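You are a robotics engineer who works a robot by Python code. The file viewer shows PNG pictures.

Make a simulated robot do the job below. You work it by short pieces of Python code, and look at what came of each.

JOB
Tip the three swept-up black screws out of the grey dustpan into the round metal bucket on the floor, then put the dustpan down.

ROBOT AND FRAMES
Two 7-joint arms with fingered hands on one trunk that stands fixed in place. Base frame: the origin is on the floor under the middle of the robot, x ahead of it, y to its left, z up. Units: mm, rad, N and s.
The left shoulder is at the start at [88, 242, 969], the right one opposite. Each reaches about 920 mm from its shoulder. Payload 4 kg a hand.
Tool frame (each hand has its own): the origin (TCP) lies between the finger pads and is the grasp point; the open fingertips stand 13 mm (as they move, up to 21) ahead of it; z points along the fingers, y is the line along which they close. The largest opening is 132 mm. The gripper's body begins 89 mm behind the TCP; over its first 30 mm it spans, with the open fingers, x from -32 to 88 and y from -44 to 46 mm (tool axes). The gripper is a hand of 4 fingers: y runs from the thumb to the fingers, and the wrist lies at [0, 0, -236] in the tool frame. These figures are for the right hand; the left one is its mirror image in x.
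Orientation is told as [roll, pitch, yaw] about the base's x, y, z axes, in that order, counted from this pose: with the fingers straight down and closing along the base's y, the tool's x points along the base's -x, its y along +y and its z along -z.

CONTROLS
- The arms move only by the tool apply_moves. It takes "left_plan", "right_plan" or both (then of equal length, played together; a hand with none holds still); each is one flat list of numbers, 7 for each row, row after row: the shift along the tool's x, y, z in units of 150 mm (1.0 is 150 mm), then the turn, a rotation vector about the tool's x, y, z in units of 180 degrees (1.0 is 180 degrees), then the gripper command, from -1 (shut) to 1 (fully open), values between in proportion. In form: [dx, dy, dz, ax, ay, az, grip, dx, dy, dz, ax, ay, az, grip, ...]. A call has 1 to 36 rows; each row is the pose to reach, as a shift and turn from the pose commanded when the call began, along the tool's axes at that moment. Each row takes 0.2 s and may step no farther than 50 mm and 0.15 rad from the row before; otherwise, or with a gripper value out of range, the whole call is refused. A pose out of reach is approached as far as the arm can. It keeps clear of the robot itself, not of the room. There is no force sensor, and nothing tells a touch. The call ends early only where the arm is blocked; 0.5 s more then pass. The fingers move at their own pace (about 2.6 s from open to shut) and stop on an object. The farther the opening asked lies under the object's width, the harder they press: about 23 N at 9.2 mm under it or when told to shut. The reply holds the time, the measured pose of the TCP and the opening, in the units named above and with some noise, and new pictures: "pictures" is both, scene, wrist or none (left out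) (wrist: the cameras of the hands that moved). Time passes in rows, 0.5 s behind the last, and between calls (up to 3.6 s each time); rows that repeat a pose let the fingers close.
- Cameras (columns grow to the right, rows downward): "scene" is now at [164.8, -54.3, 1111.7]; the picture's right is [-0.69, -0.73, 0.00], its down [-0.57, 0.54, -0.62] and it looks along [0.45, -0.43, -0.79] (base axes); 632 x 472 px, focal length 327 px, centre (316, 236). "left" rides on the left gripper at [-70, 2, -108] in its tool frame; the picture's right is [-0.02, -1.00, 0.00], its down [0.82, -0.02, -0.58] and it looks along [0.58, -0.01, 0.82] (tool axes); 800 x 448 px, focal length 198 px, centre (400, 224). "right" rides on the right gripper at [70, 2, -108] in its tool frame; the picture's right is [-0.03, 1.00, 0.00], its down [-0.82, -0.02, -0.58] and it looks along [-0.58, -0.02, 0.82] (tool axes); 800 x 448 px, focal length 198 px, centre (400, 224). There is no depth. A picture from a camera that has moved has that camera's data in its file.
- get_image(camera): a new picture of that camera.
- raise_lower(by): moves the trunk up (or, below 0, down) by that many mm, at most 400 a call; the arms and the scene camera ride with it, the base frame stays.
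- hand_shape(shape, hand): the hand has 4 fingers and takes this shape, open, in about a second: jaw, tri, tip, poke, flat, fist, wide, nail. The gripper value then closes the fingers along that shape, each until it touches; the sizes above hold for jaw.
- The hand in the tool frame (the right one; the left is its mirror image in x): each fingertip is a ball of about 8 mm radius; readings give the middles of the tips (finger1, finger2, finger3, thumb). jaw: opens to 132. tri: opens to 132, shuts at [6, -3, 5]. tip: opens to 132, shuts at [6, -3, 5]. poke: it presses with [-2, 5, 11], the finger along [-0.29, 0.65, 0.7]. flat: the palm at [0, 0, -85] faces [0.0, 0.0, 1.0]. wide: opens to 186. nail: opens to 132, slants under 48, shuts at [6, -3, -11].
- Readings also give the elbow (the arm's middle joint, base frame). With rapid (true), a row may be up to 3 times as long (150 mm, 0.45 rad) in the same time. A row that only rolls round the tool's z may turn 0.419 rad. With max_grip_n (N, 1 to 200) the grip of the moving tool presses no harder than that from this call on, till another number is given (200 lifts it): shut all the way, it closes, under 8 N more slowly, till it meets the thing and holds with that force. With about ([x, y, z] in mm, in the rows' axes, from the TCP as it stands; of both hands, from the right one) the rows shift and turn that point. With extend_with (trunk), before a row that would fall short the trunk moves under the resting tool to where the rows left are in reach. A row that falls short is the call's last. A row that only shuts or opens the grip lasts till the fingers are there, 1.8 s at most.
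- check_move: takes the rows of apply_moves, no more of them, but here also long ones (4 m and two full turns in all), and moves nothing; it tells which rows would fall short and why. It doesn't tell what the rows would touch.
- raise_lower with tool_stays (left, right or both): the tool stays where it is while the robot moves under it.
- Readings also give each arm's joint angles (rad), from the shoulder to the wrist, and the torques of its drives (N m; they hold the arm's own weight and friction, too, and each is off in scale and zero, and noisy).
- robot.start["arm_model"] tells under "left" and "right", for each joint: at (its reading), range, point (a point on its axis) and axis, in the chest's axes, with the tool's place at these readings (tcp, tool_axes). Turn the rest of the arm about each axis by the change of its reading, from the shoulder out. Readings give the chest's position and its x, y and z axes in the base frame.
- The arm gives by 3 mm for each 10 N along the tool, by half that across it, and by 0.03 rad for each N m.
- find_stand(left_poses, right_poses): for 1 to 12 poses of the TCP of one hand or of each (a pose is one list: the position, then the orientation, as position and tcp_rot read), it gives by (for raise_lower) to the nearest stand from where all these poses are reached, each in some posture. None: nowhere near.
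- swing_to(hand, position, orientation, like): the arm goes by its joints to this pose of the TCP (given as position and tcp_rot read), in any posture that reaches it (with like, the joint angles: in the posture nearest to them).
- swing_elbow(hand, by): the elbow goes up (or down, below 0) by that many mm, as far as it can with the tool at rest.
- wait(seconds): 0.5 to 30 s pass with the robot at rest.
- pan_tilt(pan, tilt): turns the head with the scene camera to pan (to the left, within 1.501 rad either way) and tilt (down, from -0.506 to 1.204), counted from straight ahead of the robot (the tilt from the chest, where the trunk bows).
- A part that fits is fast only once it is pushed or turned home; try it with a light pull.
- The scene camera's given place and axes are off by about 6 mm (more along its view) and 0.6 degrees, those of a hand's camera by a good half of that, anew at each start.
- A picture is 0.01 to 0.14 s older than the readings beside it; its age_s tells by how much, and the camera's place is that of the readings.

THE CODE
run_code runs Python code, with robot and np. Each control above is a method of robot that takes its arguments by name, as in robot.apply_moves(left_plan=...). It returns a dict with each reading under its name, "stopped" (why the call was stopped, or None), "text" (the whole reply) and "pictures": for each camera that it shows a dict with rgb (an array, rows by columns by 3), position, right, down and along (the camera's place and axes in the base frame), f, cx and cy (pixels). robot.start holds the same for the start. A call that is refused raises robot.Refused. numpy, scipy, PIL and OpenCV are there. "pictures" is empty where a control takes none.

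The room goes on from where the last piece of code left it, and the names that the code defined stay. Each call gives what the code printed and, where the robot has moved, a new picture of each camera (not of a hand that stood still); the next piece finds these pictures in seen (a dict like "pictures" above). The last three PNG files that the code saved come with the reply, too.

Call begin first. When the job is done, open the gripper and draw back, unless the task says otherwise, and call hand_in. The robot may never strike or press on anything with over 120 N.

Request:
begin()

```text
The code runs in /workdir/runs/start0.
clock: 0.0
left_position: [483.4, 343.8, 965.7]
left_tcp_rot: [0.0, 0.001, 0.002]
left_opening: 131.9
left_shape: jaw
left_fingertips: [[-17.4, 73.5, 5.4], [17.7, 74.5, 5.2], [18.0, -73.3, 4.7], [-18.2, -73.8, 4.8]]
left_joint angles: [-0.187, 2.199, 0.785, 1.806, -0.974, 1.644, -0.932]
left_joint torques: [12.51, 9.03, 6.39, -2.66, -0.09, -0.13, -0.25]
left_elbow: [208.9, 514.6, 1160.5]
right_position: [318.7, -347.3, 933.2]
right_tcp_rot: [0.001, 0.003, 0.001]
right_opening: 132.0
right_shape: jaw
right_fingertips: [[17.5, 73.6, 6.0], [-18.2, 74.3, 4.8], [-19.0, -73.5, 5.6], [18.8, -74.3, 5.4]]
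right_joint angles: [2.393, 1.424, -1.386, 2.34, 2.183, -2.011, -0.506]
right_joint torques: [6.63, -6.07, 6.21, -3.15, -0.05, 0.03, 0.0]
right_elbow: [156.5, -587.2, 1017.4]
trunk travel left (down, up): [-200.0, 555.0]
chest position: [69.5, -0.0, 973.6]
chest axes: [[0.9638, 0.0005, -0.2667], [-0.0005, 1.0, 0.0], [0.2667, 0.0001, 0.9638]]
head pan, tilt: [-0.761, 0.906]
at 0 s; pictures: scene, right, left
```

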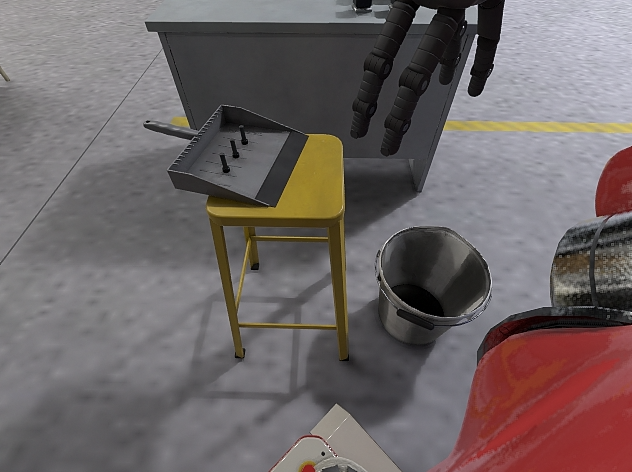

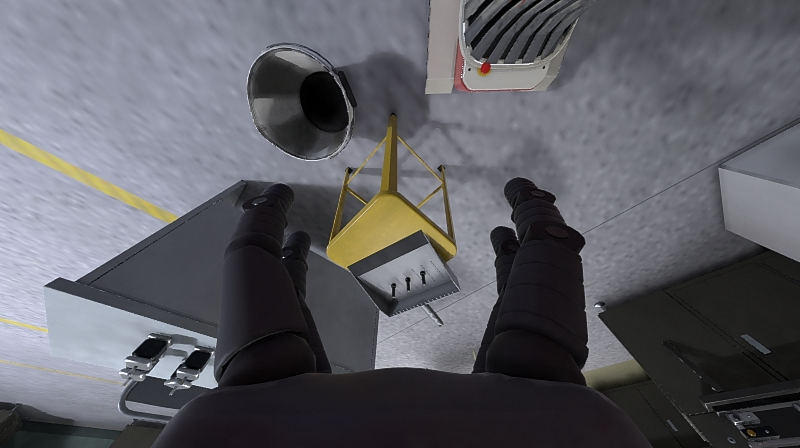

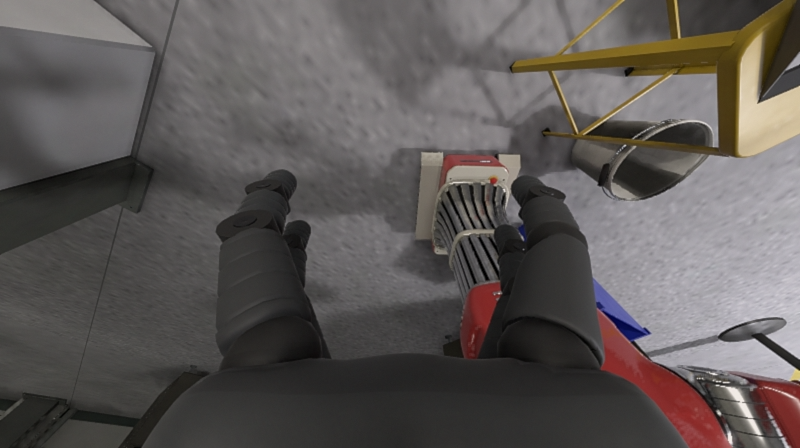

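```python
import numpy as np, json
from PIL import Image
np.set_printoptions(precision=3, suppress=True, linewidth=160)
s=robot.start
for k,v in s.items():
    if k in('pictures','text'): continue
    print(k,v)
for c,p in s['pictures'].items():
    print(c,{k:v for k,v in p.items() if k!='rgb'})
def crop(p,box,sc,name):
    im=Image.fromarray(p['rgb']).crop(box); im=im.resize((im.width*sc,im.height*sc),Image.BICUBIC); im.save(name)
crop(s['pictures']['scene'],(130,80,370,240),5,'a.png')
crop(s['pictures']['right'],(320,190,480,340),6,'b.png')
```

```text
stopped None
clock 0.0
left_position [483.4, 343.8, 965.7]
left_tcp_rot [0.0, 0.001, 0.002]
left_opening 131.9
left_shape jaw
left_fingertips [[-17.4, 73.5, 5.4], [17.7, 74.5, 5.2], [18.0, -73.3, 4.7], [-18.2, -73.8, 4.8]]
left_joint angles [-0.187, 2.199, 0.785, 1.806, -0.974, 1.644, -0.932]
left_joint torques [12.51, 9.03, 6.39, -2.66, -0.09, -0.13, -0.25]
left_elbow [208.9, 514.6, 1160.5]
right_position [318.7, -347.3, 933.2]
right_tcp_rot [0.001, 0.003, 0.001]
right_opening 132.0
right_shape jaw
right_fingertips [[17.5, 73.6, 6.0], [-18.2, 74.3, 4.8], [-19.0, -73.5, 5.6], [18.8, -74.3, 5.4]]
right_joint angles [2.393, 1.424, -1.386, 2.34, 2.183, -2.011, -0.506]
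right_joint torques [6.63, -6.07, 6.21, -3.15, -0.05, 0.03, 0.0]
right_elbow [156.5, -587.2, 1017.4]
trunk travel left (down, up) [-200.0, 555.0]
chest position [69.5, -0.0, 973.6]
chest axes [[0.9638, 0.0005, -0.2667], [-0.0005, 1.0, 0.0], [0.2667, 0.0001, 0.9638]]
head pan, tilt [-0.761, 0.906]
arm_model {'left': {'at': [-0.1864, 2.19842, 0.78575, 1.80711, -0.97442, 1.64462, -0.93288], 'range': [[-1.15192, 2.96706], [-0.40143, 2.56563], [-2.56563, 2.56563], [0.03491, 2.51327], [-2.86234, 2.86234], [-2.00713, 2.00713], [-3.00197, 3.00197]], 'point': [[18.8, 170.4, 1.3], [18.8, 242.4, 1.3], [30.3, 328.3, 62.5], [81.8, 515.8, 218.7], [169.5, 475.1, 268.9], [336.5, 343.4, 332.2], [351.2, 343.4, 279.2]], 'axis': [[0.0, -1.0, 0.0], [0.9828, 0.0, -0.1845], [-0.1083, -0.8094, -0.5771], [0.5896, 0.4151, -0.6928], [-0.7527, 0.5934, -0.2852], [0.5734, 0.8037, 0.1589], [-0.2671, 0.0, 0.9637]], 'slides': [False, False, False, False, False, False, False], 'tcp': [399.7, 343.4, 104.4], 'tool_axes': [[-0.9637, -0.0008, -0.2671], [-0.0007, 1.0, -0.0002], [0.2671, 0.0, -0.9637]]}, 'right': {'at': [2.39372, 1.42384, -1.38614, 2.34101, 2.18288, -2.01097, -0.50615], 'range': [[-1.15192, 2.96706], [-0.40143, 2.56563], [-2.56563, 2.56563], [0.03491, 2.51327], [-2.86234, 2.86234], [-2.00713, 2.00713], [-3.00197, 3.00197]], 'point': [[18.8, -170.4, 1.3], [18.8, -242.4, 1.3], [29.4, -347.3, 12.7], [70.2, -587.7, 65.1], [115.9, -523.8, 140.5], [184.3, -348.0, 257.5], [199.0, -348.0, 204.4]], 'axis': [[0.0, -1.0, 0.0], [0.7337, 0.0, -0.6795], [0.0995, -0.9892, 0.1075], [-0.8446, -0.0269, 0.5347], [0.3082, 0.7922, 0.5267], [0.8435, -0.4836, 0.2336], [0.2666, -0.0007, -0.9638]], 'slides': [False, False, False, False, False, False, False], 'tcp': [247.3, -348.1, 29.7], 'tool_axes': [[-0.9638, -0.0015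, -0.2666], [-0.0012, 1.0, -0.001], [0.2666, -0.0007, -0.9638]]}}
scene {'position': array([ 164.8,  -54.3, 1111.7]), 'right': array([-0.689, -0.725,  0.001]), 'down': array([-0.571,  0.542, -0.617]), 'along': array([ 0.447, -0.425, -0.787]), 'f': 326.6, 'cx': 316.0, 'cy': 236.0, 'age_s': 0.018}
right {'position': array([ 246.1, -346.2, 1042.1]), 'right': array([ 0.023,  1.   , -0.001]), 'down': array([ 0.817, -0.018,  0.577]), 'along': array([ 0.577, -0.014, -0.817]), 'f': 198.4, 'cx': 400.0, 'cy': 224.0, 'age_s': 0.04}
left {'position': array([ 552.7,  346. , 1073.1]), 'right': array([ 0.025, -1.   , -0.   ]), 'down': array([-0.816, -0.02 ,  0.578]), 'along': array([-0.578, -0.014, -0.816]), 'f': 198.4, 'cx': 400.0, 'cy': 224.0, 'age_s': 0.038}
at 0 s; pictures: a.png, b.png
```

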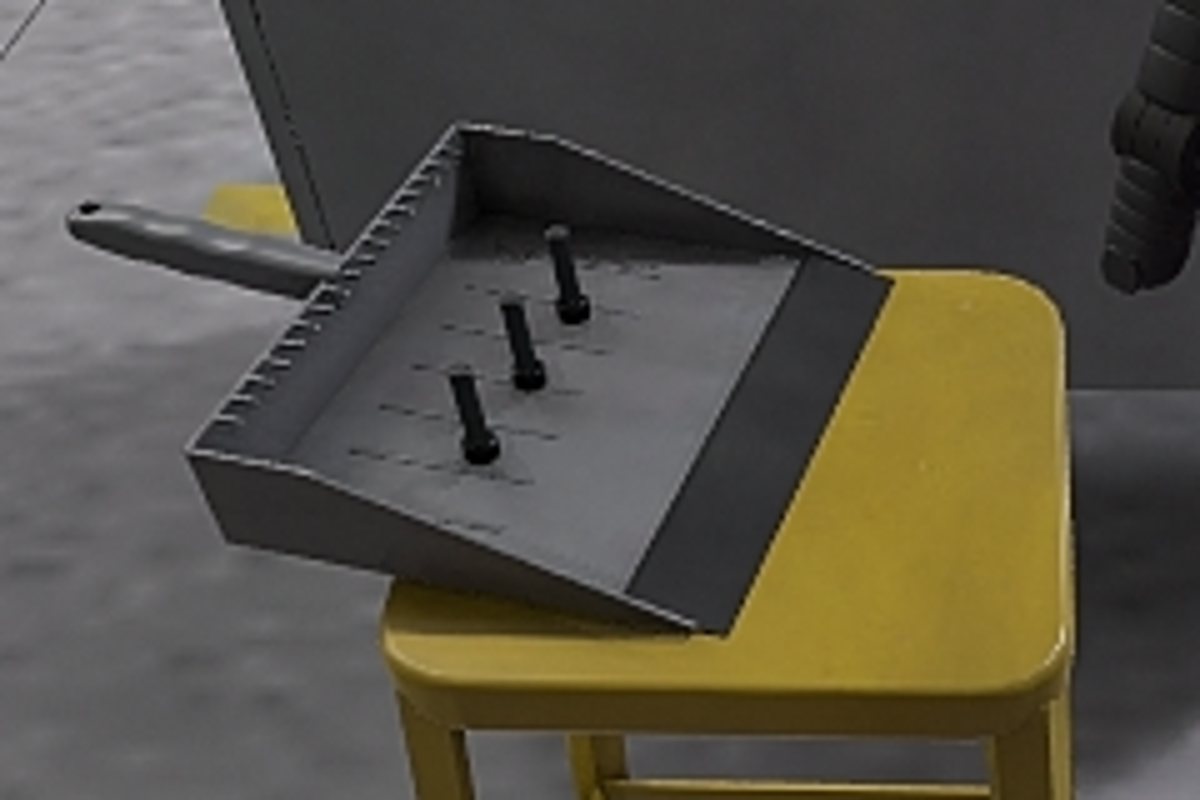

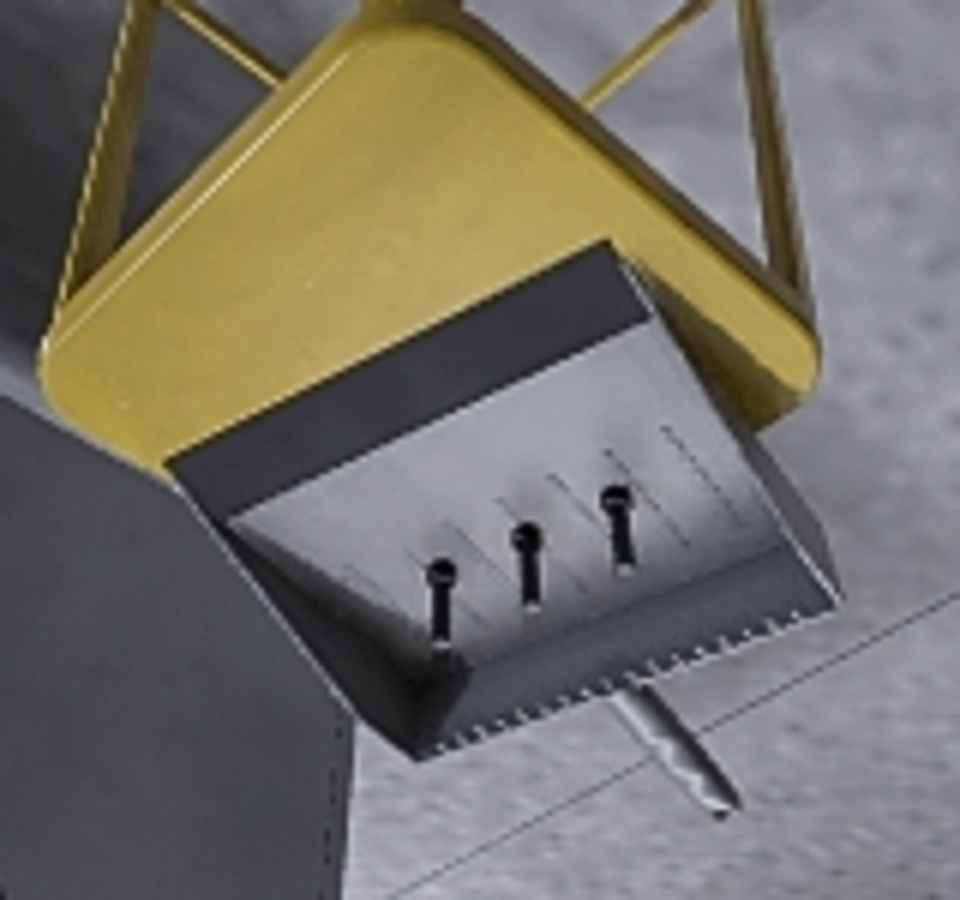

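```python
def ray(p,uv):
    d=np.array(p['along'])+np.array(p['right'])*(uv[0]-p['cx'])/p['f']+np.array(p['down'])*(uv[1]-p['cy'])/p['f']
    return np.array(p['position']),d/np.linalg.norm(d)
def tri(*obs):
    A=np.zeros((3,3));b=np.zeros(3);rs=[]
    for p,uv in obs:
        o,d=ray(p,uv);M=np.eye(3)-np.outer(d,d);A+=M;b+=M@o;rs.append((o,M))
    x=np.linalg.solve(A,b)
    return x,[round(float(np.linalg.norm(M@(x-o))),1) for o,M in rs]
def onz(p,uv,z):
    o,d=ray(p,uv);return o+d*(z-o[2])/d[2]
def proj(p,x):
    v=np.array(x)-p['position'];z=v@p['along']
    return np.array([p['cx']+p['f']*(v@p['right'])/z,p['cy']+p['f']*(v@p['down'])/z])
S0=s['pictures']['scene'];R0=s['pictures']['right'];L0=s['pictures']['left']
sc=lambda X,Y:(130+X/5,80+Y/5); rc=lambda X,Y:(320+X/6,190+Y/6)
pts={'lipN':((727,635),(608,241)),'lipF':((893,281),(165,462)),'backN':((187,452),(842,602)),'backF':((458,125),(418,760)),'hole':((90,208),(722,815)),
't1':((461,372),(626,570)),'t2':((512,298),(533,607)),'t3':((556,233),(441,647)),'h1':((481,448),(616,498)),'h2':((529,376),(526,537)),'h3':((573,310),(441,573)),'rubN':((627,593),(650,320)),'rubF':((803,258),(228,521)),'botN':((228,543),(815,520))}
for k,(a,b) in pts.items(): print(k,*tri((S0,sc(*a)),(R0,rc(*b))))
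crop(S0,(360,205,510,360),6,'a.png')
crop(R0,(230,30,380,175),6,'b.png')
crop(L0,(550,90,750,230),5,'c.png')
```

```text
lipN [ 542.803 -300.461  643.57 ] [3.8, 3.8]
lipF [ 671.022 -507.973  642.771] [4.6, 4.6]
backN [ 728.916 -185.733  687.247] [2.4, 2.4]
backF [ 850.739 -393.248  692.595] [3.1, 3.1]
hole [ 890.503 -229.725  702.248] [3.8, 3.8]
t1 [ 694.126 -290.236  691.769] [4.2, 4.2]
t2 [ 718.059 -332.589  693.934] [3.8, 3.8]
t3 [ 749.253 -376.721  691.795] [4.9, 4.9]
h1 [ 696.344 -290.82   648.866] [3.3, 3.3]
h2 [ 723.666 -334.559  648.741] [3.8, 3.8]
h3 [ 750.735 -378.176  648.503] [4.1, 4.1]
rubN [ 579.99  -281.687  652.064] [3.2, 3.2]
rubF [ 704.959 -480.951  651.145] [4.2, 4.2]
botN [ 732.578 -186.172  635.261] [2.3, 2.3]
at 0 s; pictures: a.png, b.png, c.png
```

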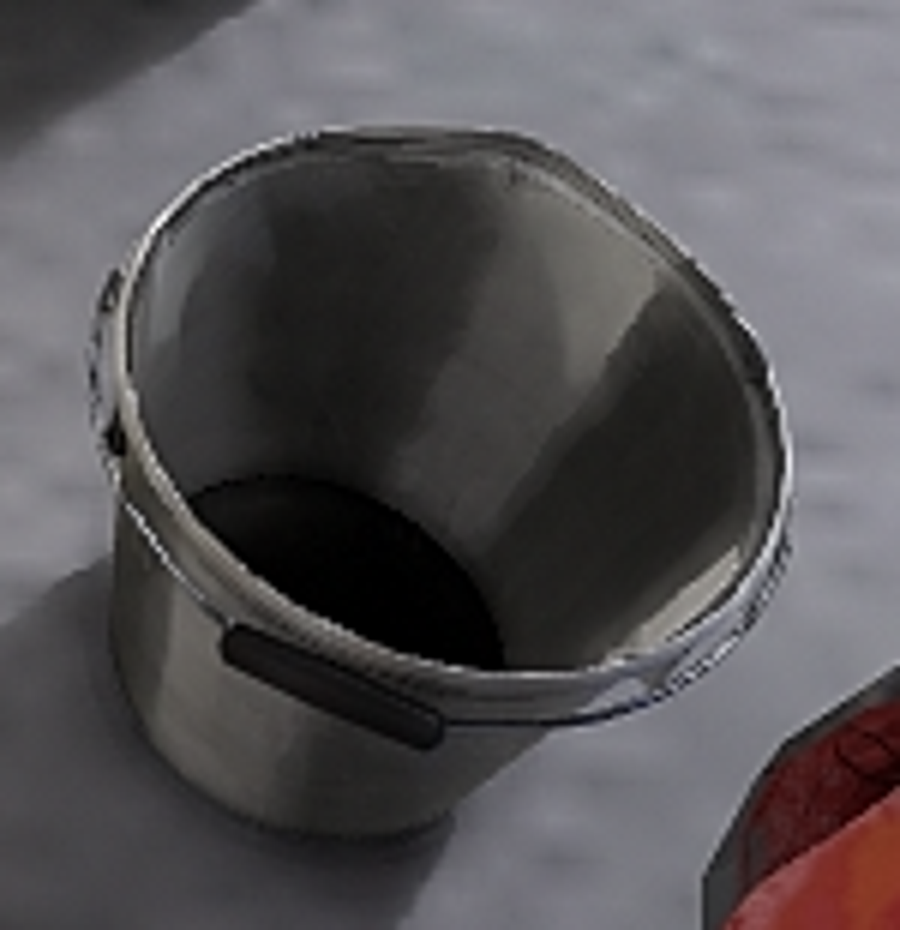

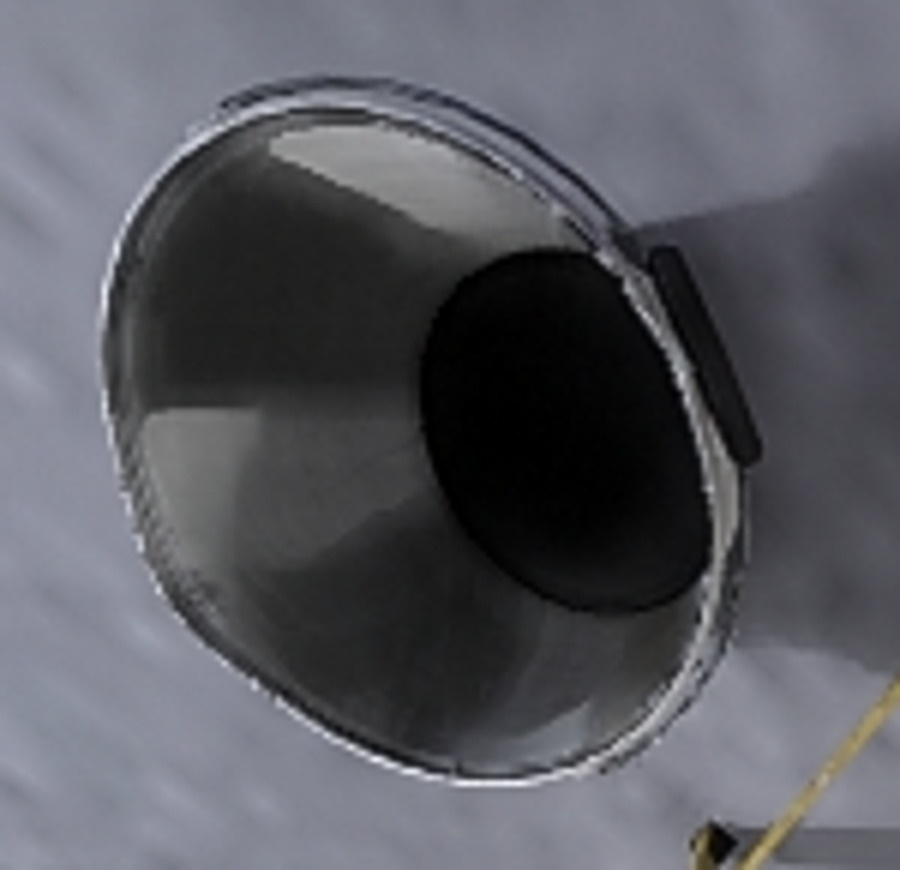

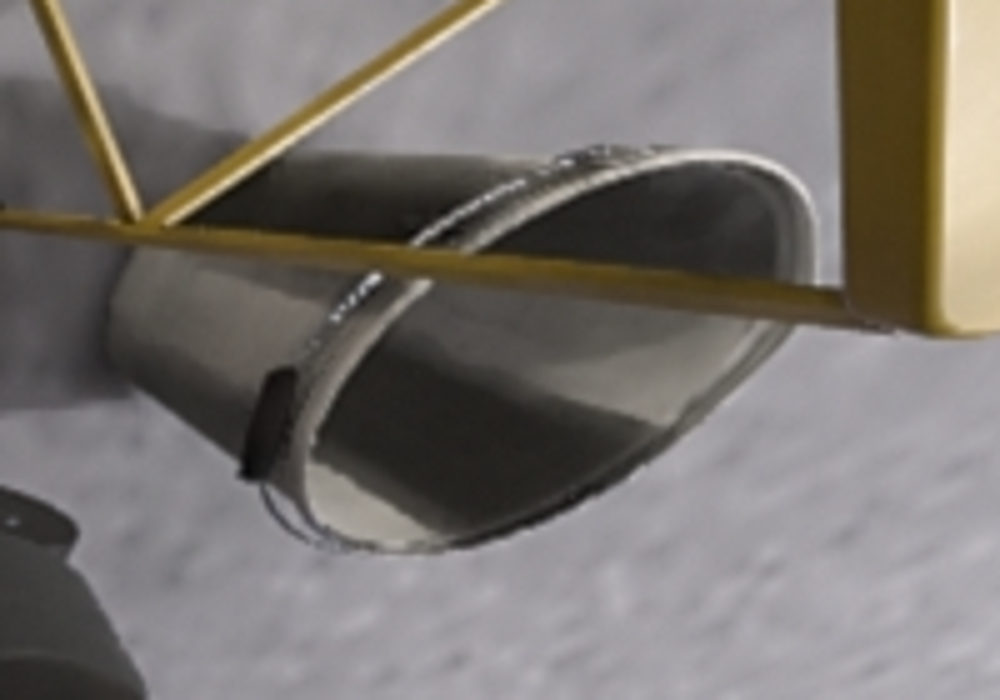

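```python
from scipy.optimize import least_squares
rimS=[(360+x/6,205+y/6) for x,y in [(118,360),(135,255),(200,180),(300,135),(420,128),(530,140),(690,260),(770,370),(790,480),(745,590),(640,660),(500,680),(380,655),(250,590),(160,490)]]
rimR=[(230+x/6,30+y/6) for x,y in [(105,330),(135,200),(220,120),(340,100),(470,140),(600,250),(690,380),(725,520),(700,660),(610,760),(480,785),(330,740),(170,610),(120,480)]]
rimL=[(550+x/5,90+y/5) for x,y in [(300,470),(340,370),(430,275),(560,190),(700,150),(790,180),(815,250),(780,350),(650,460),(500,535),(390,550),(320,525)]]
def res(q):
    r=[]
    for p,pp in((S0,rimS),(R0,rimR),(L0,rimL)):
        for uv in pp:
            x=onz(p,uv,q[2]); r.append(np.hypot(x[0]-q[0],x[1]-q[1])-q[3])
    return r
f=least_squares(res,[300,-650,280,140]);print(f.x,np.round(f.fun))
# stool
for n,(a,b) in {'cornerNearRight':((1065,660),(400,22)),'cornerNearLeft':((385,635),(820,370)),'cornerFarRight':((1030,280),(42,370))}.items(): print(n,*tri((S0,sc(*a)),(R0,rc(*b))))
for uv in [(239,357),(344,359),(255,268)]: print('foot',onz(S0,uv,0))
for uv in [(393,115),(349,168),(442,167)]: print('foot',onz(R0,uv,0))
print('cabinet', onz(S0,(418,192),0), onz(R0,(244,181),0), tri((S0,(146,24)),(R0,(378,300))))
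print('base', onz(S0,(337,404),30), onz(R0,(426,93),30),onz(R0,(551,88),30))
```

```text
[ 310.352 -672.82   300.41   160.967] [ -1.  -5. -11. -14. -15.  -4. -10.  -1.   4.   7.   9.  10.  10.  11.   6.  -2.  -1.  -2.  -4.  -5.  -7.  -1.   1.   2.   3.   3.   6.  15.   4.  -6.  -5.
  -5.  -1.   2.   2.   7.  17.   2.  -5. -10.  -7.]
cornerNearRight [ 436.473 -380.411  652.156] [3.3, 3.3]
cornerNearLeft [ 624.024 -201.063  646.191] [2.4, 2.4]
cornerFarRight [ 623.501 -558.363  636.85 ] [1.3, 1.3]
foot [ 600.606 -113.185    0.   ]
foot [ 353.75  -363.635    0.   ]
foot [ 846.885 -365.101    0.   ]
foot [ 363.069 -382.725    0.   ]
foot [ 608.219 -629.478    0.   ]
foot [ 613.94 -131.53    0.  ]
cabinet [  653.118 -1199.752     0.   ] [  668.869 -1228.35      0.   ] (array([ 554.993, -294.051,  917.205]), [114.5, 114.5])
base [ 271.922 -243.78    30.   ] [ 280.33  -237.609   30.   ] [274.765 286.807  30.   ]
at 0 s; pictures: none, as the robot has not moved
```

```python
from scipy.spatial.transform import Rotation as Rot
RB=np.diag([-1.,1,-1])
def rpy2R(r): return Rot.from_euler('xyz',r).as_matrix()@RB
def R2rpy(R): return Rot.from_matrix(R@RB.T).as_euler('xyz')
Rz=lambda d:Rot.from_euler('z',d,degrees=True).as_matrix()
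Ry=lambda d:Rot.from_euler('y',d,degrees=True).as_matrix()
Rx=lambda d:Rot.from_euler('x',d,degrees=True).as_matrix()
def ori(yaw,tilt,flip=False):
    # tool z leans by tilt toward the direction yaw
    R=Rz(yaw)@Ry(-tilt)@RB
    return R@Rz(180) if flip else R
last=s
def pose(h='right',r=None):
    r=r or last
    return np.array(r[h+'_position']),rpy2R(r[h+'_tcp_rot'])
def P6(p,R): return [float(v) for v in list(p)+list(R2rpy(R))]
print(ori(0,30))
for flip in (False,True):
  for th in (0,10,20,30):
    g=P6([845,-257,690],ori(31.7,th,flip)); up=P6([845,-257,770],ori(31.7,th,flip))
    t=P6([494,-813,560],ori(-35,th+50,flip)); t0=P6([560,-860,400],ori(-35,th,flip))
    for nm,ps in(('grasp',[g,up]),('tip',[t]),('all',[g,up,t])):
        try:
            r=robot.find_stand(right_poses=ps); print(flip,th,nm,r['text'][:200].replace('\n',' | '))
        except Exception as e: print(flip,th,nm,e)
```

```text
[[-0.866  0.     0.5  ]
 [ 0.     1.     0.   ]
 [-0.5    0.    -0.866]]
False 0 grasp by: None
False 0 tip by: -100.0
False 0 all by: None
False 10 grasp by: None
False 10 tip by: -100.0
False 10 all by: None
False 20 grasp by: None
False 20 tip by: -100.0
False 20 all by: None
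False 30 grasp by: -200.0
False 30 tip by: -100.0
False 30 all by: -200.0
True 0 grasp by: None
True 0 tip by: -100.0
True 0 all by: None
True 10 grasp by: None
True 10 tip by: -100.0
True 10 all by: None
True 20 grasp by: None
True 20 tip by: -100.0
True 20 all by: None
True 30 grasp by: -200.0
True 30 tip by: -100.0
True 30 all by: -200.0
at 0 s; pictures: scene
```

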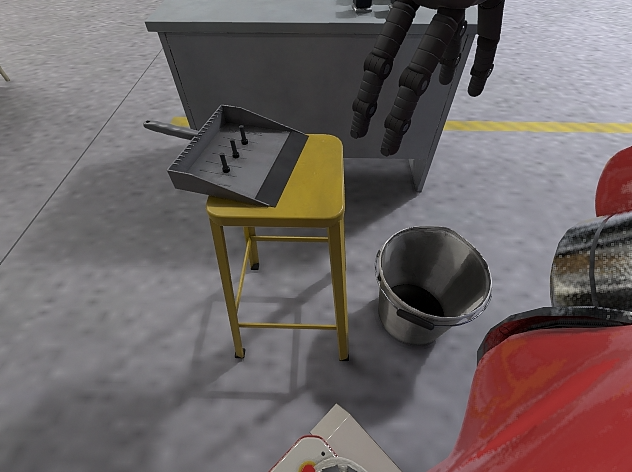

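```python
r1=robot.pan_tilt(pan=0.7,tilt=0.7); Image.fromarray(r1['pictures']['scene']['rgb']).save('a.png')
r2=robot.pan_tilt(pan=-1.3,tilt=0.8); Image.fromarray(r2['pictures']['scene']['rgb']).save('b.png')
r3=robot.pan_tilt(pan=-0.3,tilt=0.6); Image.fromarray(r3['pictures']['scene']['rgb']).save('c.png')
last=r3
print(r3['text'])
```

```text
clock: 6.0
left_position: [484.0, 342.9, 964.5]
left_tcp_rot: [0.0, 0.003, 0.002]
left_opening: 131.9
left_shape: jaw
left_fingertips: [[-17.4, 73.5, 5.4], [17.7, 74.5, 5.2], [18.0, -73.3, 4.7], [-18.2, -73.8, 4.8]]
left_joint angles: [-0.188, 2.199, 0.785, 1.808, -0.976, 1.642, -0.932]
left_joint torques: [12.7, 9.04, 6.54, -2.66, -0.09, -0.14, -0.25]
left_elbow: [208.9, 514.6, 1160.5]
right_position: [318.7, -347.4, 932.7]
right_tcp_rot: [0.001, 0.003, 0.001]
right_opening: 132.0
right_shape: jaw
right_fingertips: [[17.5, 73.6, 6.0], [-18.2, 74.3, 4.8], [-19.0, -73.5, 5.6], [18.8, -74.3, 5.4]]
right_joint angles: [2.393, 1.424, -1.386, 2.342, 2.182, -2.011, -0.506]
right_joint torques: [6.64, -5.97, 6.22, -3.12, -0.05, 0.05, -0.01]
right_elbow: [156.5, -587.2, 1017.4]
trunk travel left (down, up): [-200.0, 555.0]
chest position: [69.5, -0.0, 973.6]
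chest axes: [[0.9638, 0.0002, -0.2667], [-0.0002, 1.0, 0.0], [0.2667, 0.0, 0.9638]]
head pan, tilt: [-0.302, 0.599]
at 6 s; pictures: scene, a.png, b.png, c.png
```

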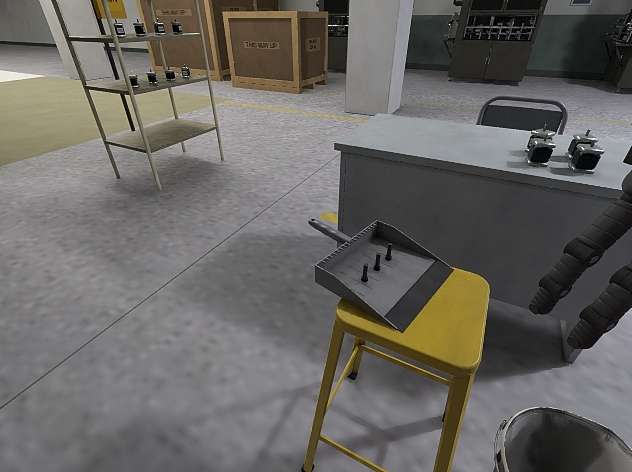

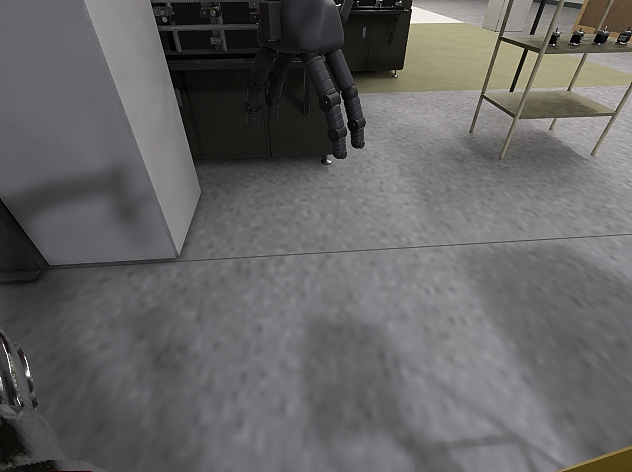

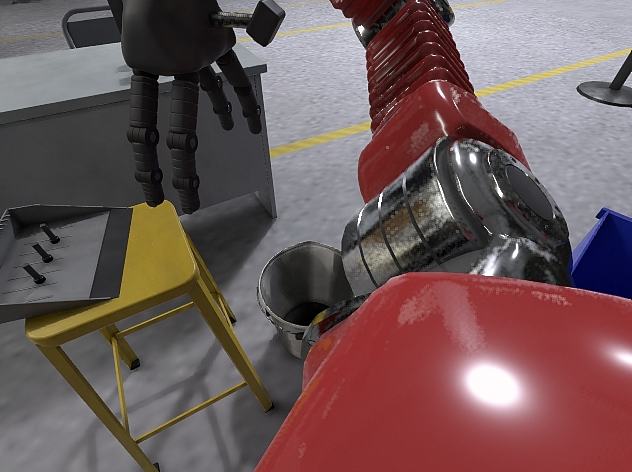

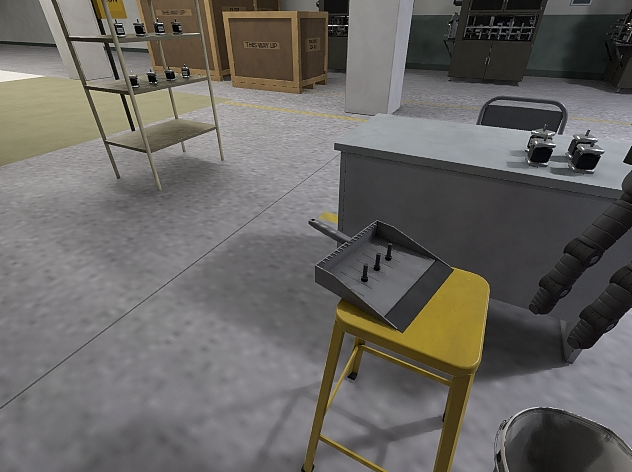

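```python
grip={'right':1.0,'left':1.0}
def brief(r,h='right'):
    print('t',r['clock'],'stopped',r['stopped'],'| pos',r[h+'_position'],'rot',r[h+'_tcp_rot'],'open',r[h+'_opening'],'\n  q',r[h+'_joint angles'],'tau',r[h+'_joint torques'],'elbow',r[h+'_elbow'],'chest',r['chest position'])
def rows_to(wps,h='right',step=25,astep=0.08,g=None,start=None):
    p0,R0_=start or pose(h); rows=[]; pa,Ra=p0,R0_
    g=grip[h] if g is None else g
    for pb,Rb in wps:
        pb=np.array(pb,float); rv=Rot.from_matrix(Ra.T@Rb).as_rotvec()
        n=max(1,int(np.ceil(max(np.linalg.norm(pb-pa)/step,np.linalg.norm(rv)/astep))))
        for i in range(1,n+1):
            t=i/n; p=pa+(pb-pa)*t; R=Ra@Rot.from_rotvec(rv*t).as_matrix()
            rows.append(list(R0_.T@(p-p0)/150)+list(Rot.from_matrix(R0_.T@R).as_rotvec()/np.pi)+[g])
        pa,Ra=pb,Rb
    return rows
flat=lambda rows:[float(v) for r in rows for v in r]
def check(wps,h='right',**k):
    rows=rows_to(wps,h,**k); r=robot.check_move(**{h+'_plan':flat(rows)}); print(len(rows),'rows:',r['text']); return r
def move(wps,h='right',step=25,astep=0.08,g=None,**kw):
    global last
    rows=rows_to(wps,h,step,astep,g); assert len(rows)<=36,len(rows)
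    r=robot.apply_moves(**{h+'_plan':flat(rows)},**kw); last=r
    if g is not None: grip[h]=g
    brief(r,h); return r
move([((500,-350,940),ori(10,15))])
last=robot.raise_lower(by=-200,tool_stays='right'); print(last['text'])
```

```text
t 8.6 stopped None | pos [495.3, -351.7, 943.9] rot [-0.001, -0.266, 0.172] open 132.0 
  q [2.234, 1.234, -1.412, 2.007, 1.766, -1.778, -0.934] tau [11.7, -4.03, 8.09, -1.65, -0.18, 0.19, 0.05] elbow [218.0, -564.6, 1035.2] chest [68.2, -0.1, 974.1]
clock: 11.5
left_position: [483.9, 344.6, 831.2]
left_tcp_rot: [0.0, 0.003, 0.002]
left_opening: 131.9
left_shape: jaw
left_fingertips: [[-17.4, 73.5, 5.4], [17.7, 74.5, 5.2], [18.0, -73.3, 4.7], [-18.2, -73.8, 4.8]]
left_joint angles: [0.077, 2.079, 0.853, 1.95, -0.983, 1.733, -0.831]
left_joint torques: [10.23, 10.19, 5.92, -2.36, -0.16, -0.24, -0.25]
left_elbow: [232.2, 541.5, 1000.1]
right_position: [496.4, -352.5, 945.1]
right_tcp_rot: [0.001, -0.267, 0.173]
right_opening: 132.0
right_shape: jaw
right_fingertips: [[17.5, 73.6, 6.0], [-18.2, 74.3, 4.8], [-19.0, -73.5, 5.6], [18.8, -74.3, 5.4]]
right_joint angles: [2.854, 1.114, -1.504, 1.806, 2.0, -2.009, -0.927]
right_joint torques: [9.3, -7.32, 6.57, -2.36, -0.31, 0.39, 0.01]
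right_elbow: [261.4, -544.5, 964.8]
right hand out of reach, approached as far as the arm can: row 1
trunk travel left (down, up): [-65.0, 690.0]
chest position: [120.1, -0.2, 838.7]
chest axes: [[0.8889, 0.0, -0.458], [0.0, 1.0, 0.0], [0.458, 0.0, 0.8889]]
head pan, tilt: [-0.3, 0.599]
at 12 s; pictures: scene, right, left
```

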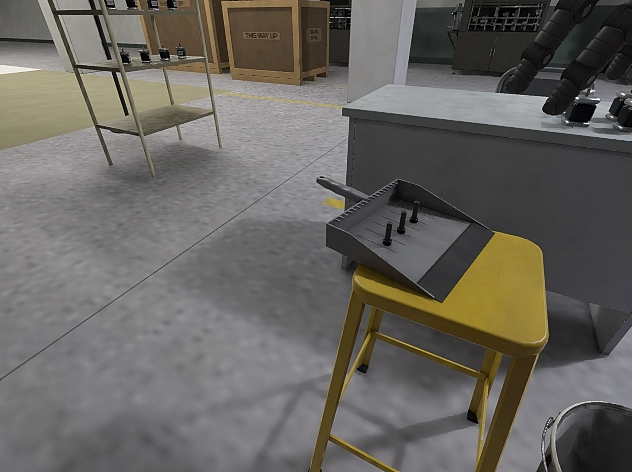

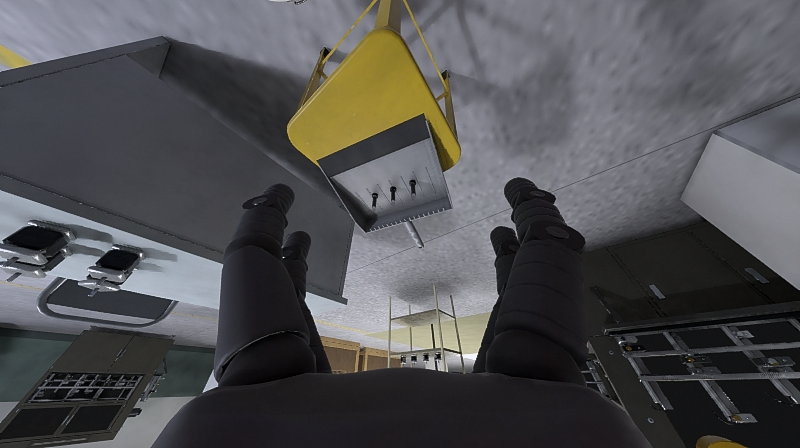

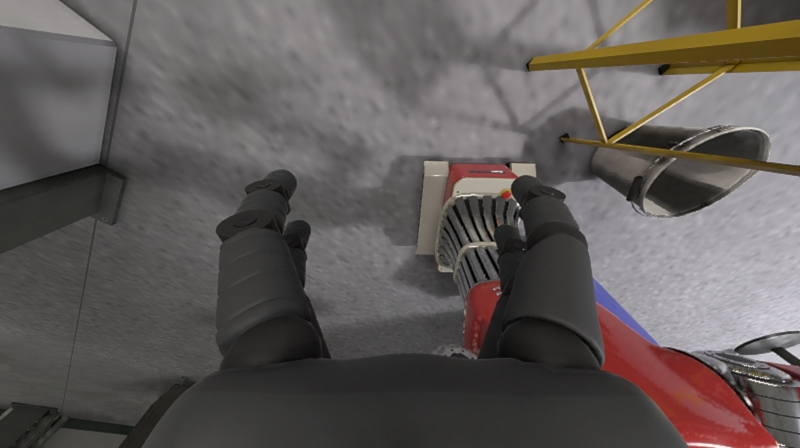

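```python
V1=dict(seen)
move([((660,-370,880),ori(31.7,40))])
last=robot.raise_lower(by=-65,tool_stays='right'); print(last['text'])
last=robot.pan_tilt(pan=-0.4,tilt=0.1)
```

```text
t 13.6 stopped None | pos [660.0, -368.8, 878.6] rot [-0.001, -0.692, 0.559] open 132.0 
  q [2.499, 1.218, -1.471, 1.67, 1.827, -1.381, -1.606] tau [13.23, -5.16, 8.89, -0.78, -0.14, 0.82, 0.02] elbow [270.6, -563.8, 900.5] chest [119.4, -0.1, 839.2]
clock: 15.4
left_position: [483.3, 343.8, 765.8]
left_tcp_rot: [-0.001, -0.005, 0.001]
left_opening: 131.9
left_shape: jaw
left_fingertips: [[-17.4, 73.5, 5.4], [17.7, 74.5, 5.2], [18.0, -73.3, 4.7], [-18.2, -73.8, 4.8]]
left_joint angles: [0.412, 2.112, 0.623, 2.028, -0.913, 1.656, -0.86]
left_joint torques: [8.99, 10.27, 5.78, -3.06, -0.11, -0.17, -0.25]
left_elbow: [221.2, 536.2, 956.0]
right_position: [659.6, -368.7, 878.9]
right_tcp_rot: [-0.001, -0.692, 0.557]
right_opening: 132.0
right_shape: jaw
right_fingertips: [[17.5, 73.6, 6.0], [-18.2, 74.3, 4.8], [-19.0, -73.5, 5.6], [18.8, -74.3, 5.4]]
right_joint angles: [2.726, 1.171, -1.421, 1.604, 1.868, -1.529, -1.576]
right_joint torques: [11.98, -6.19, 7.85, -1.0, -0.12, 0.8, -0.03]
right_elbow: [296.4, -557.0, 860.2]
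trunk travel left (down, up): [0.0, 755.0]
chest position: [144.4, 1.1, 774.5]
chest axes: [[0.8313, -0.0001, -0.5558], [0.0001, 1.0, -0.0001], [0.5558, 0.0, 0.8313]]
head pan, tilt: [-0.3, 0.599]
at 17 s; pictures: scene, right, left
```

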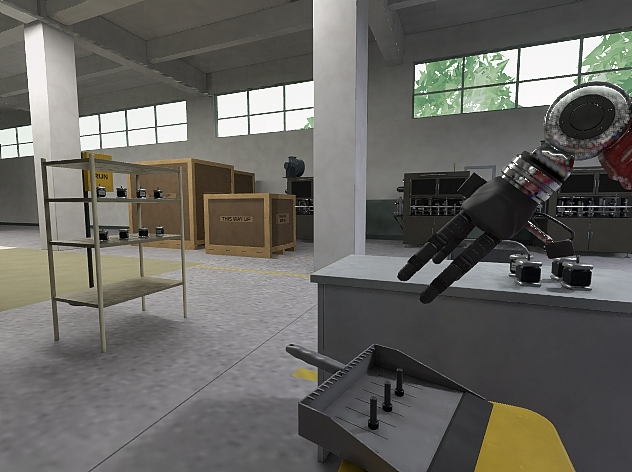

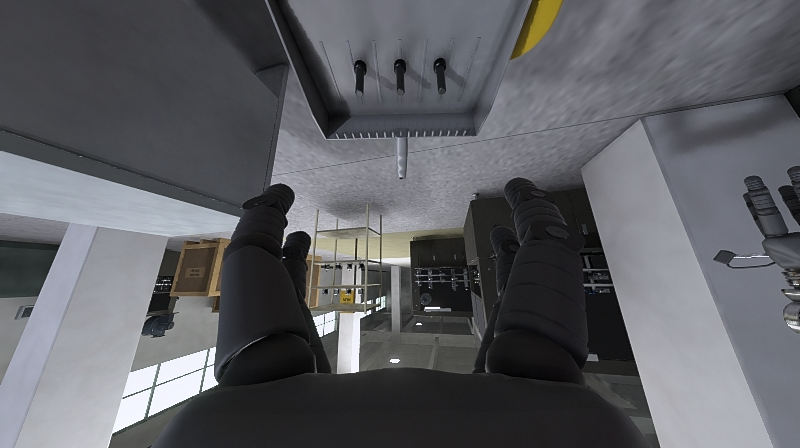

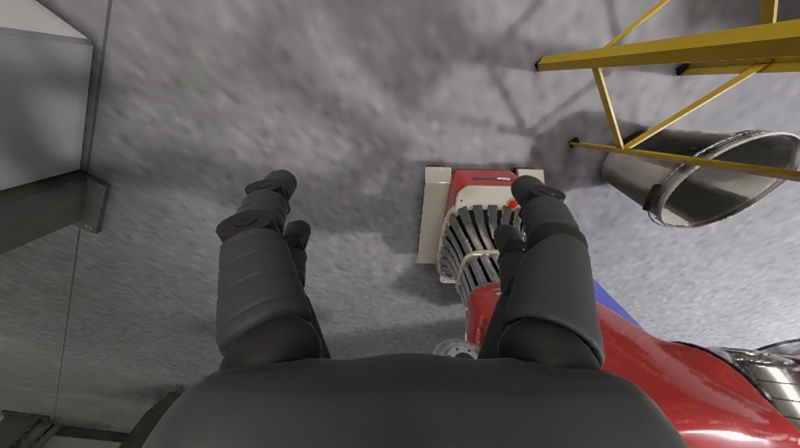

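```python
V2=dict(seen)
move([((765,-305,850),ori(31.7,30))])
last=robot.pan_tilt(pan=-0.4,tilt=0.45)
V3={'scene':last['pictures']['scene'],'right':robot.get_image(camera='right')['pictures']['right']}
crop(V3['scene'],(260,170,520,370),5,'a.png')
crop(V3['right'],(280,0,520,180),5,'b.png')
crop(V2['right'],(280,30,520,200),5,'c.png')
```

```text
t 18.3 stopped None | pos [766.3, -303.8, 851.6] rot [-0.007, -0.525, 0.559] open 132.0 
  q [2.587, 0.782, -1.403, 1.208, 1.738, -1.59, -1.627] tau [18.44, -3.58, 8.0, -0.1, -0.13, 0.68, 0.05] elbow [404.0, -468.7, 889.9] chest [143.3, 0.2, 777.3]
at 19 s; pictures: scene, right, a.png, b.png, c.png
```

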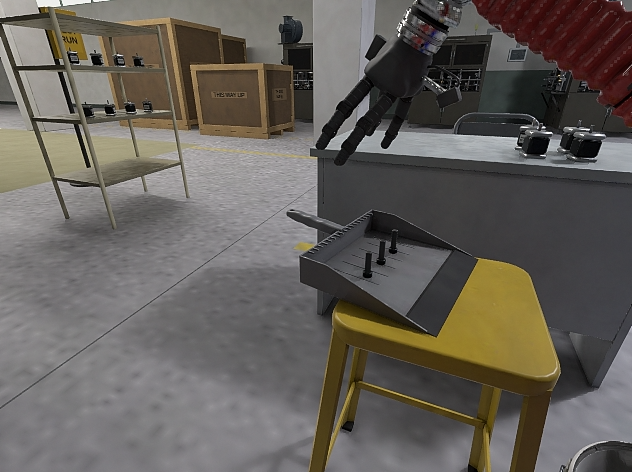

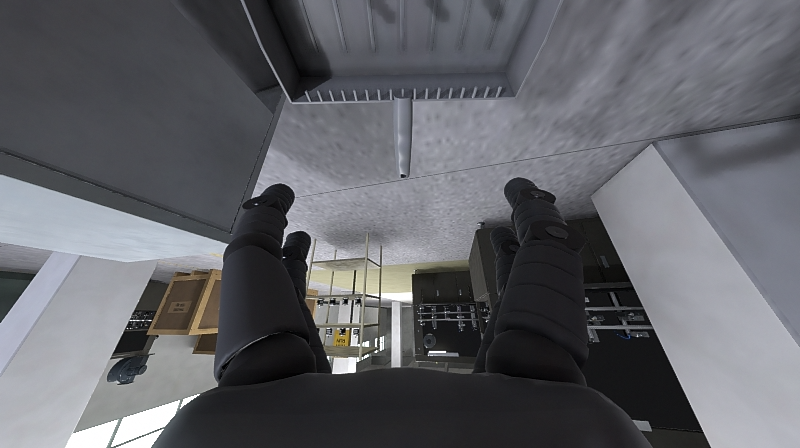

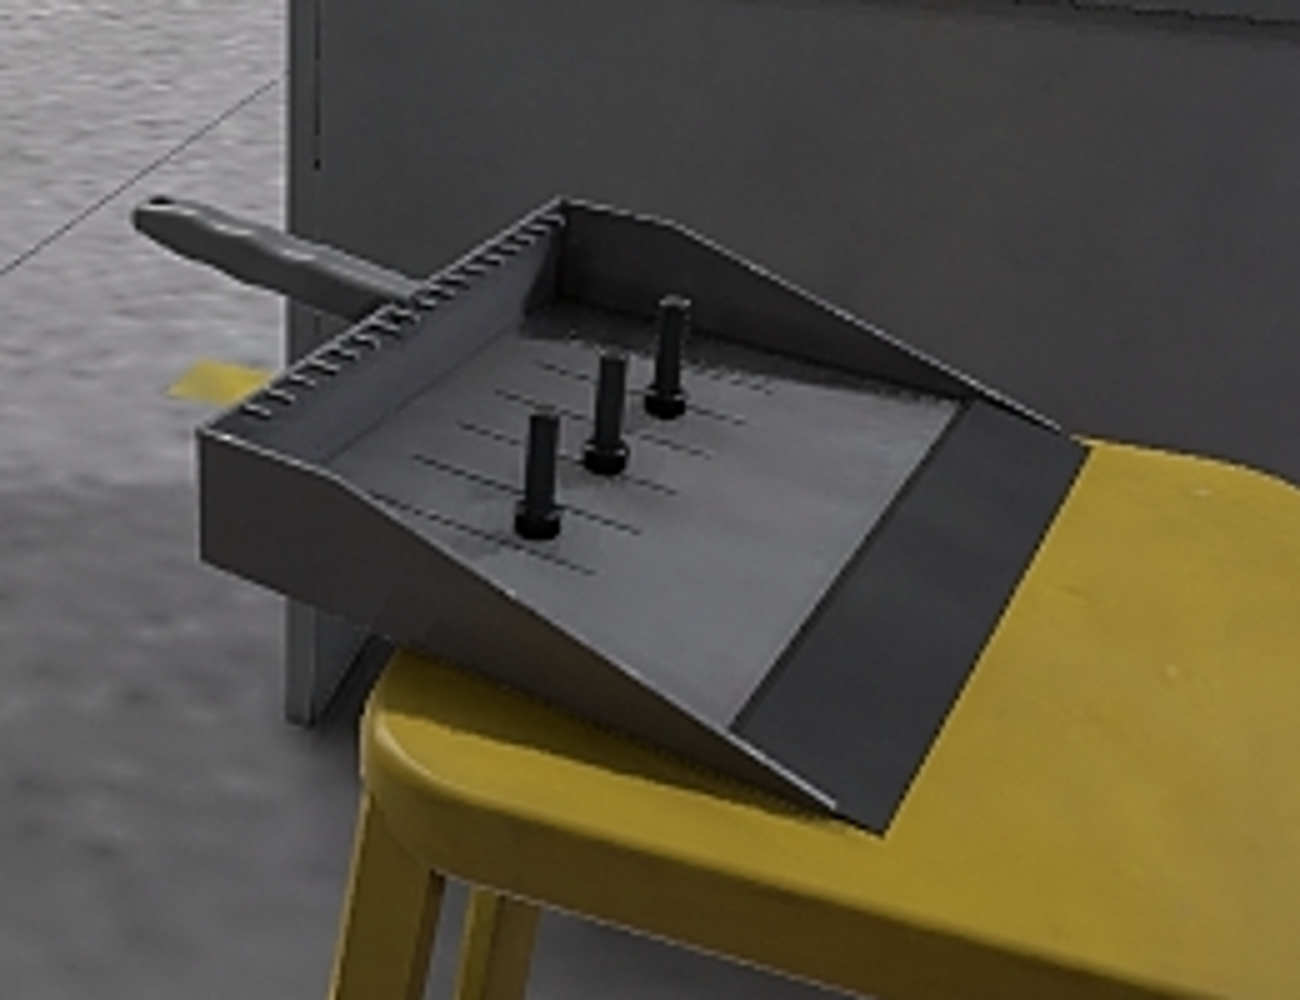

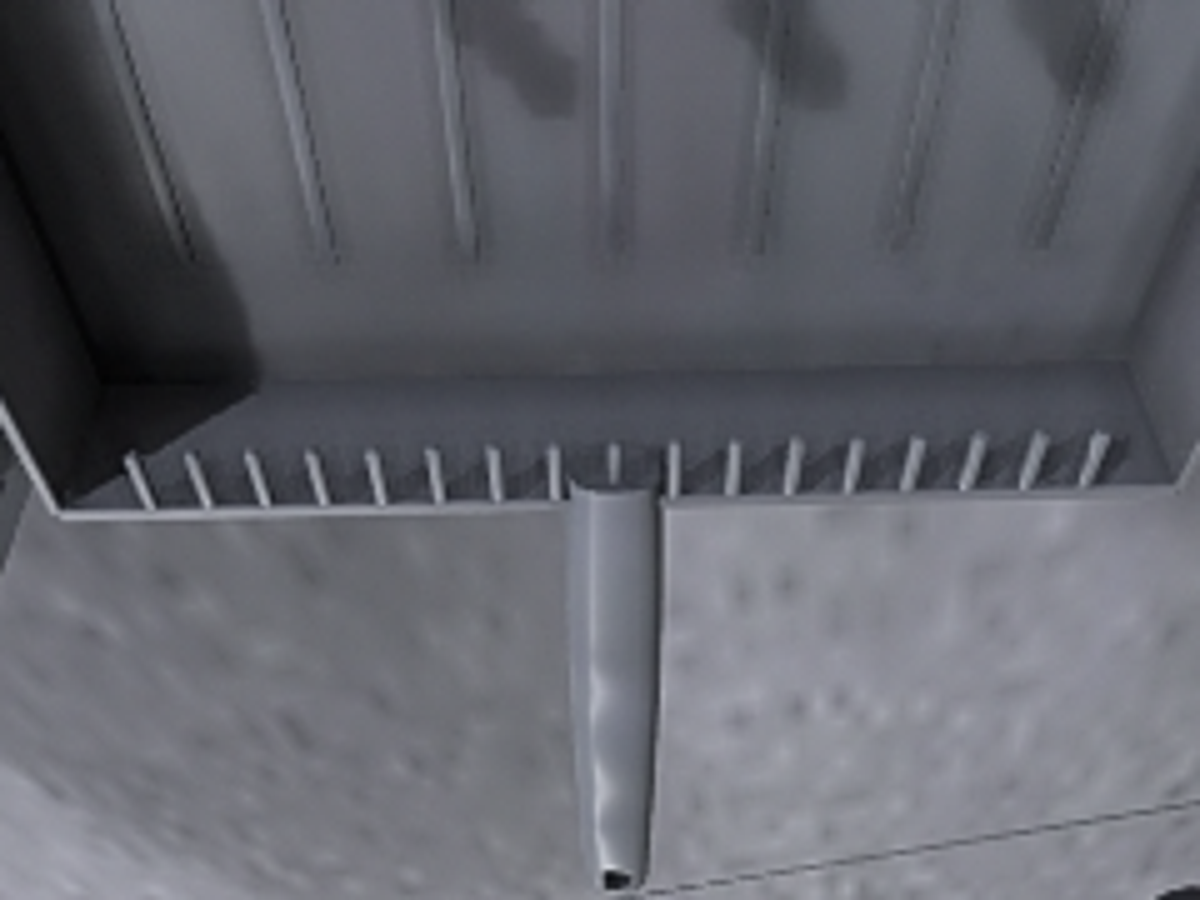

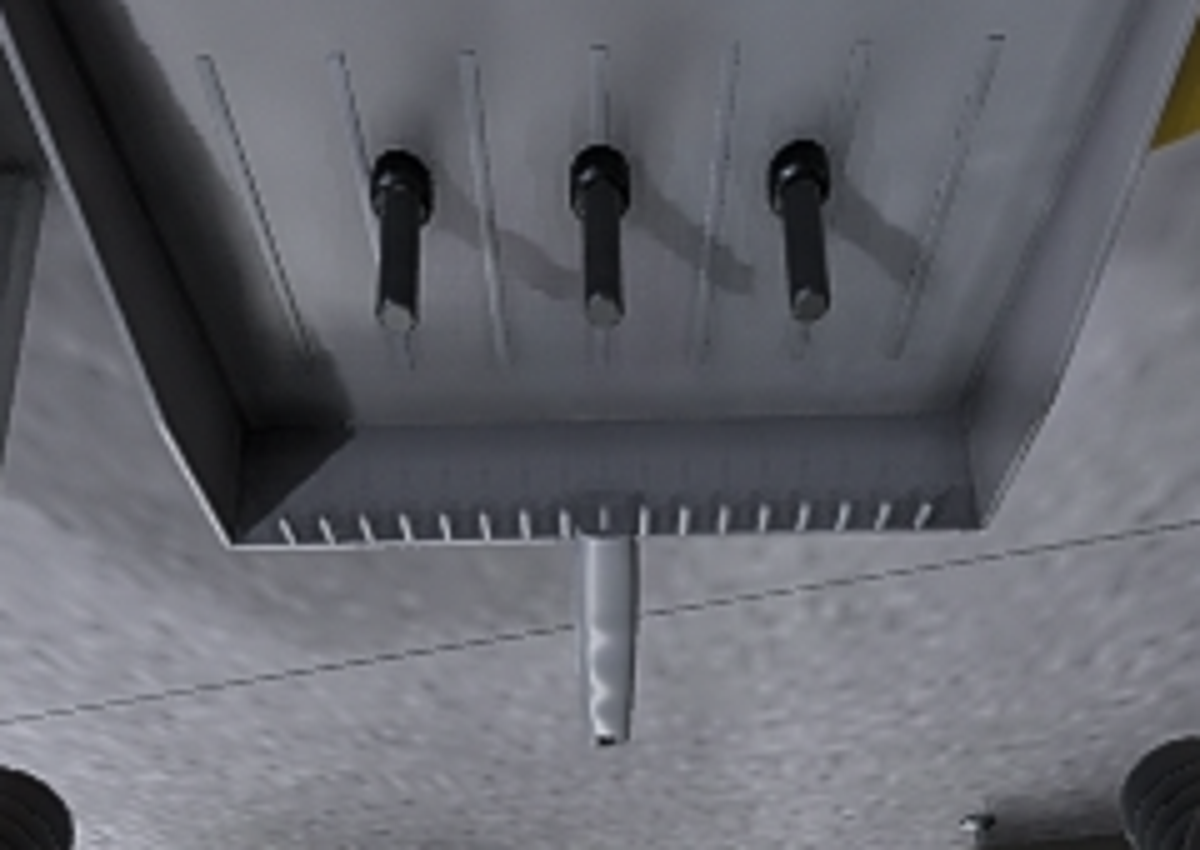

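```python
S3=V3['scene'];R3=V3['right'];R2=V2['right'];R1=V1['right']
s3=lambda X,Y:(260+X/5,170+Y/5); r3=lambda X,Y:(280+X/5,Y/5); r2=lambda X,Y:(280+X/5,30+Y/5)
F={'backN':[(S0,sc(187,452)),(R0,rc(842,602)),(S3,s3(199,432)),(R3,r3(1182,491)),(R2,r2(985,527))],
'backF':[(S0,sc(458,125)),(R0,rc(418,760)),(S3,s3(562,200)),(R3,r3(60,517)),(R2,r2(230,547))],
'hole':[(S0,sc(90,208)),(R0,rc(722,815)),(S3,s3(158,202)),(R3,r3(617,879)),(R2,r2(605,740))],
'root':[(S3,s3(408,294)),(R3,r3(614,490)),(R2,r2(605,535))],
't2':[(S0,sc(512,298)),(R0,rc(533,607)),(S3,s3(612,358)),(R2,r2(604,310))],
'lipN':[(S0,sc(727,635)),(R0,rc(608,241)),(S3,s3(884,833))],
'lipF':[(S0,sc(893,281)),(R0,rc(165,462)),(S3,s3(1092,445))],
'inF':[(R3,r3(102,383)),(R2,r2(243,430))],'inN':[(R3,r3(1130,360)),(R2,r2(965,412))]}
X={}
for k,o in F.items():
    X[k],e=tri(*o); print(k,X[k],e)
    oo=[a for a in o if a[0] is not S0 and a[0] is not S3]
    if len(oo)>1: print('    hand only',*tri(*oo))
d=X['backN']-X['backF']; print('yaw',np.degrees(np.arctan2(-d[0],d[1])),np.linalg.norm(d))
for a,b in (((568,520),(663,520)),((572,700),(660,700)),((590,860),(650,860))):
    print(onz(R3,r3(*a),688),onz(R3,r3(*b),688),np.linalg.norm(onz(R3,r3(*a),688)-onz(R3,r3(*b),688)))
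```

```text
backN [ 719.405 -184.289  695.571] [3.4, 4.9, 5.3, 4.1, 4.8]
    hand only [ 718.283 -187.387  701.745] [4.3, 2.6, 2.0]
backF [ 849.323 -392.405  694.602] [4.1, 2.3, 6.7, 3.7, 5.3]
    hand only [ 850.036 -391.403  698.355] [2.4, 0.6, 2.0]
hole [ 882.994 -228.166  706.987] [4.2, 4.5, 5.8, 3.6, 4.2]
    hand only [ 875.749 -232.032  715.826] [1.9, 1.6, 0.4]
root [ 782.828 -288.287  696.716] [5.0, 1.4, 3.8]
    hand only [ 780.03  -289.994  704.116] [0.5, 0.5]
t2 [ 713.924 -330.906  695.808] [2.8, 5.1, 5.8, 4.7]
    hand only [ 710.252 -332.332  705.404] [1.2, 1.2]
lipN [ 537.142 -300.308  647.198] [2.6, 6.2, 4.8]
lipF [ 661.913 -504.228  648.539] [3.8, 6.6, 4.4]
inF [ 843.785 -390.373  659.011] [0.5, 0.5]
    hand only [ 843.785 -390.373  659.011] [0.5, 0.5]
inN [ 719.914 -185.93   656.628] [0.6, 0.6]
    hand only [ 719.914 -185.93   656.628] [0.6, 0.6]
yaw 31.97487983826713 245.34021457845753
[ 800.725 -290.447  688.   ] [ 789.489 -271.289  688.   ] 22.209755073883077
[ 846.293 -264.038  688.   ] [ 833.753 -242.607  688.   ] 24.83079928177125
[ 903.68 -225.01  688.  ] [ 893.225 -207.09   688.   ] 20.747429636979717
at 19 s; pictures: none, as the robot has not moved
```

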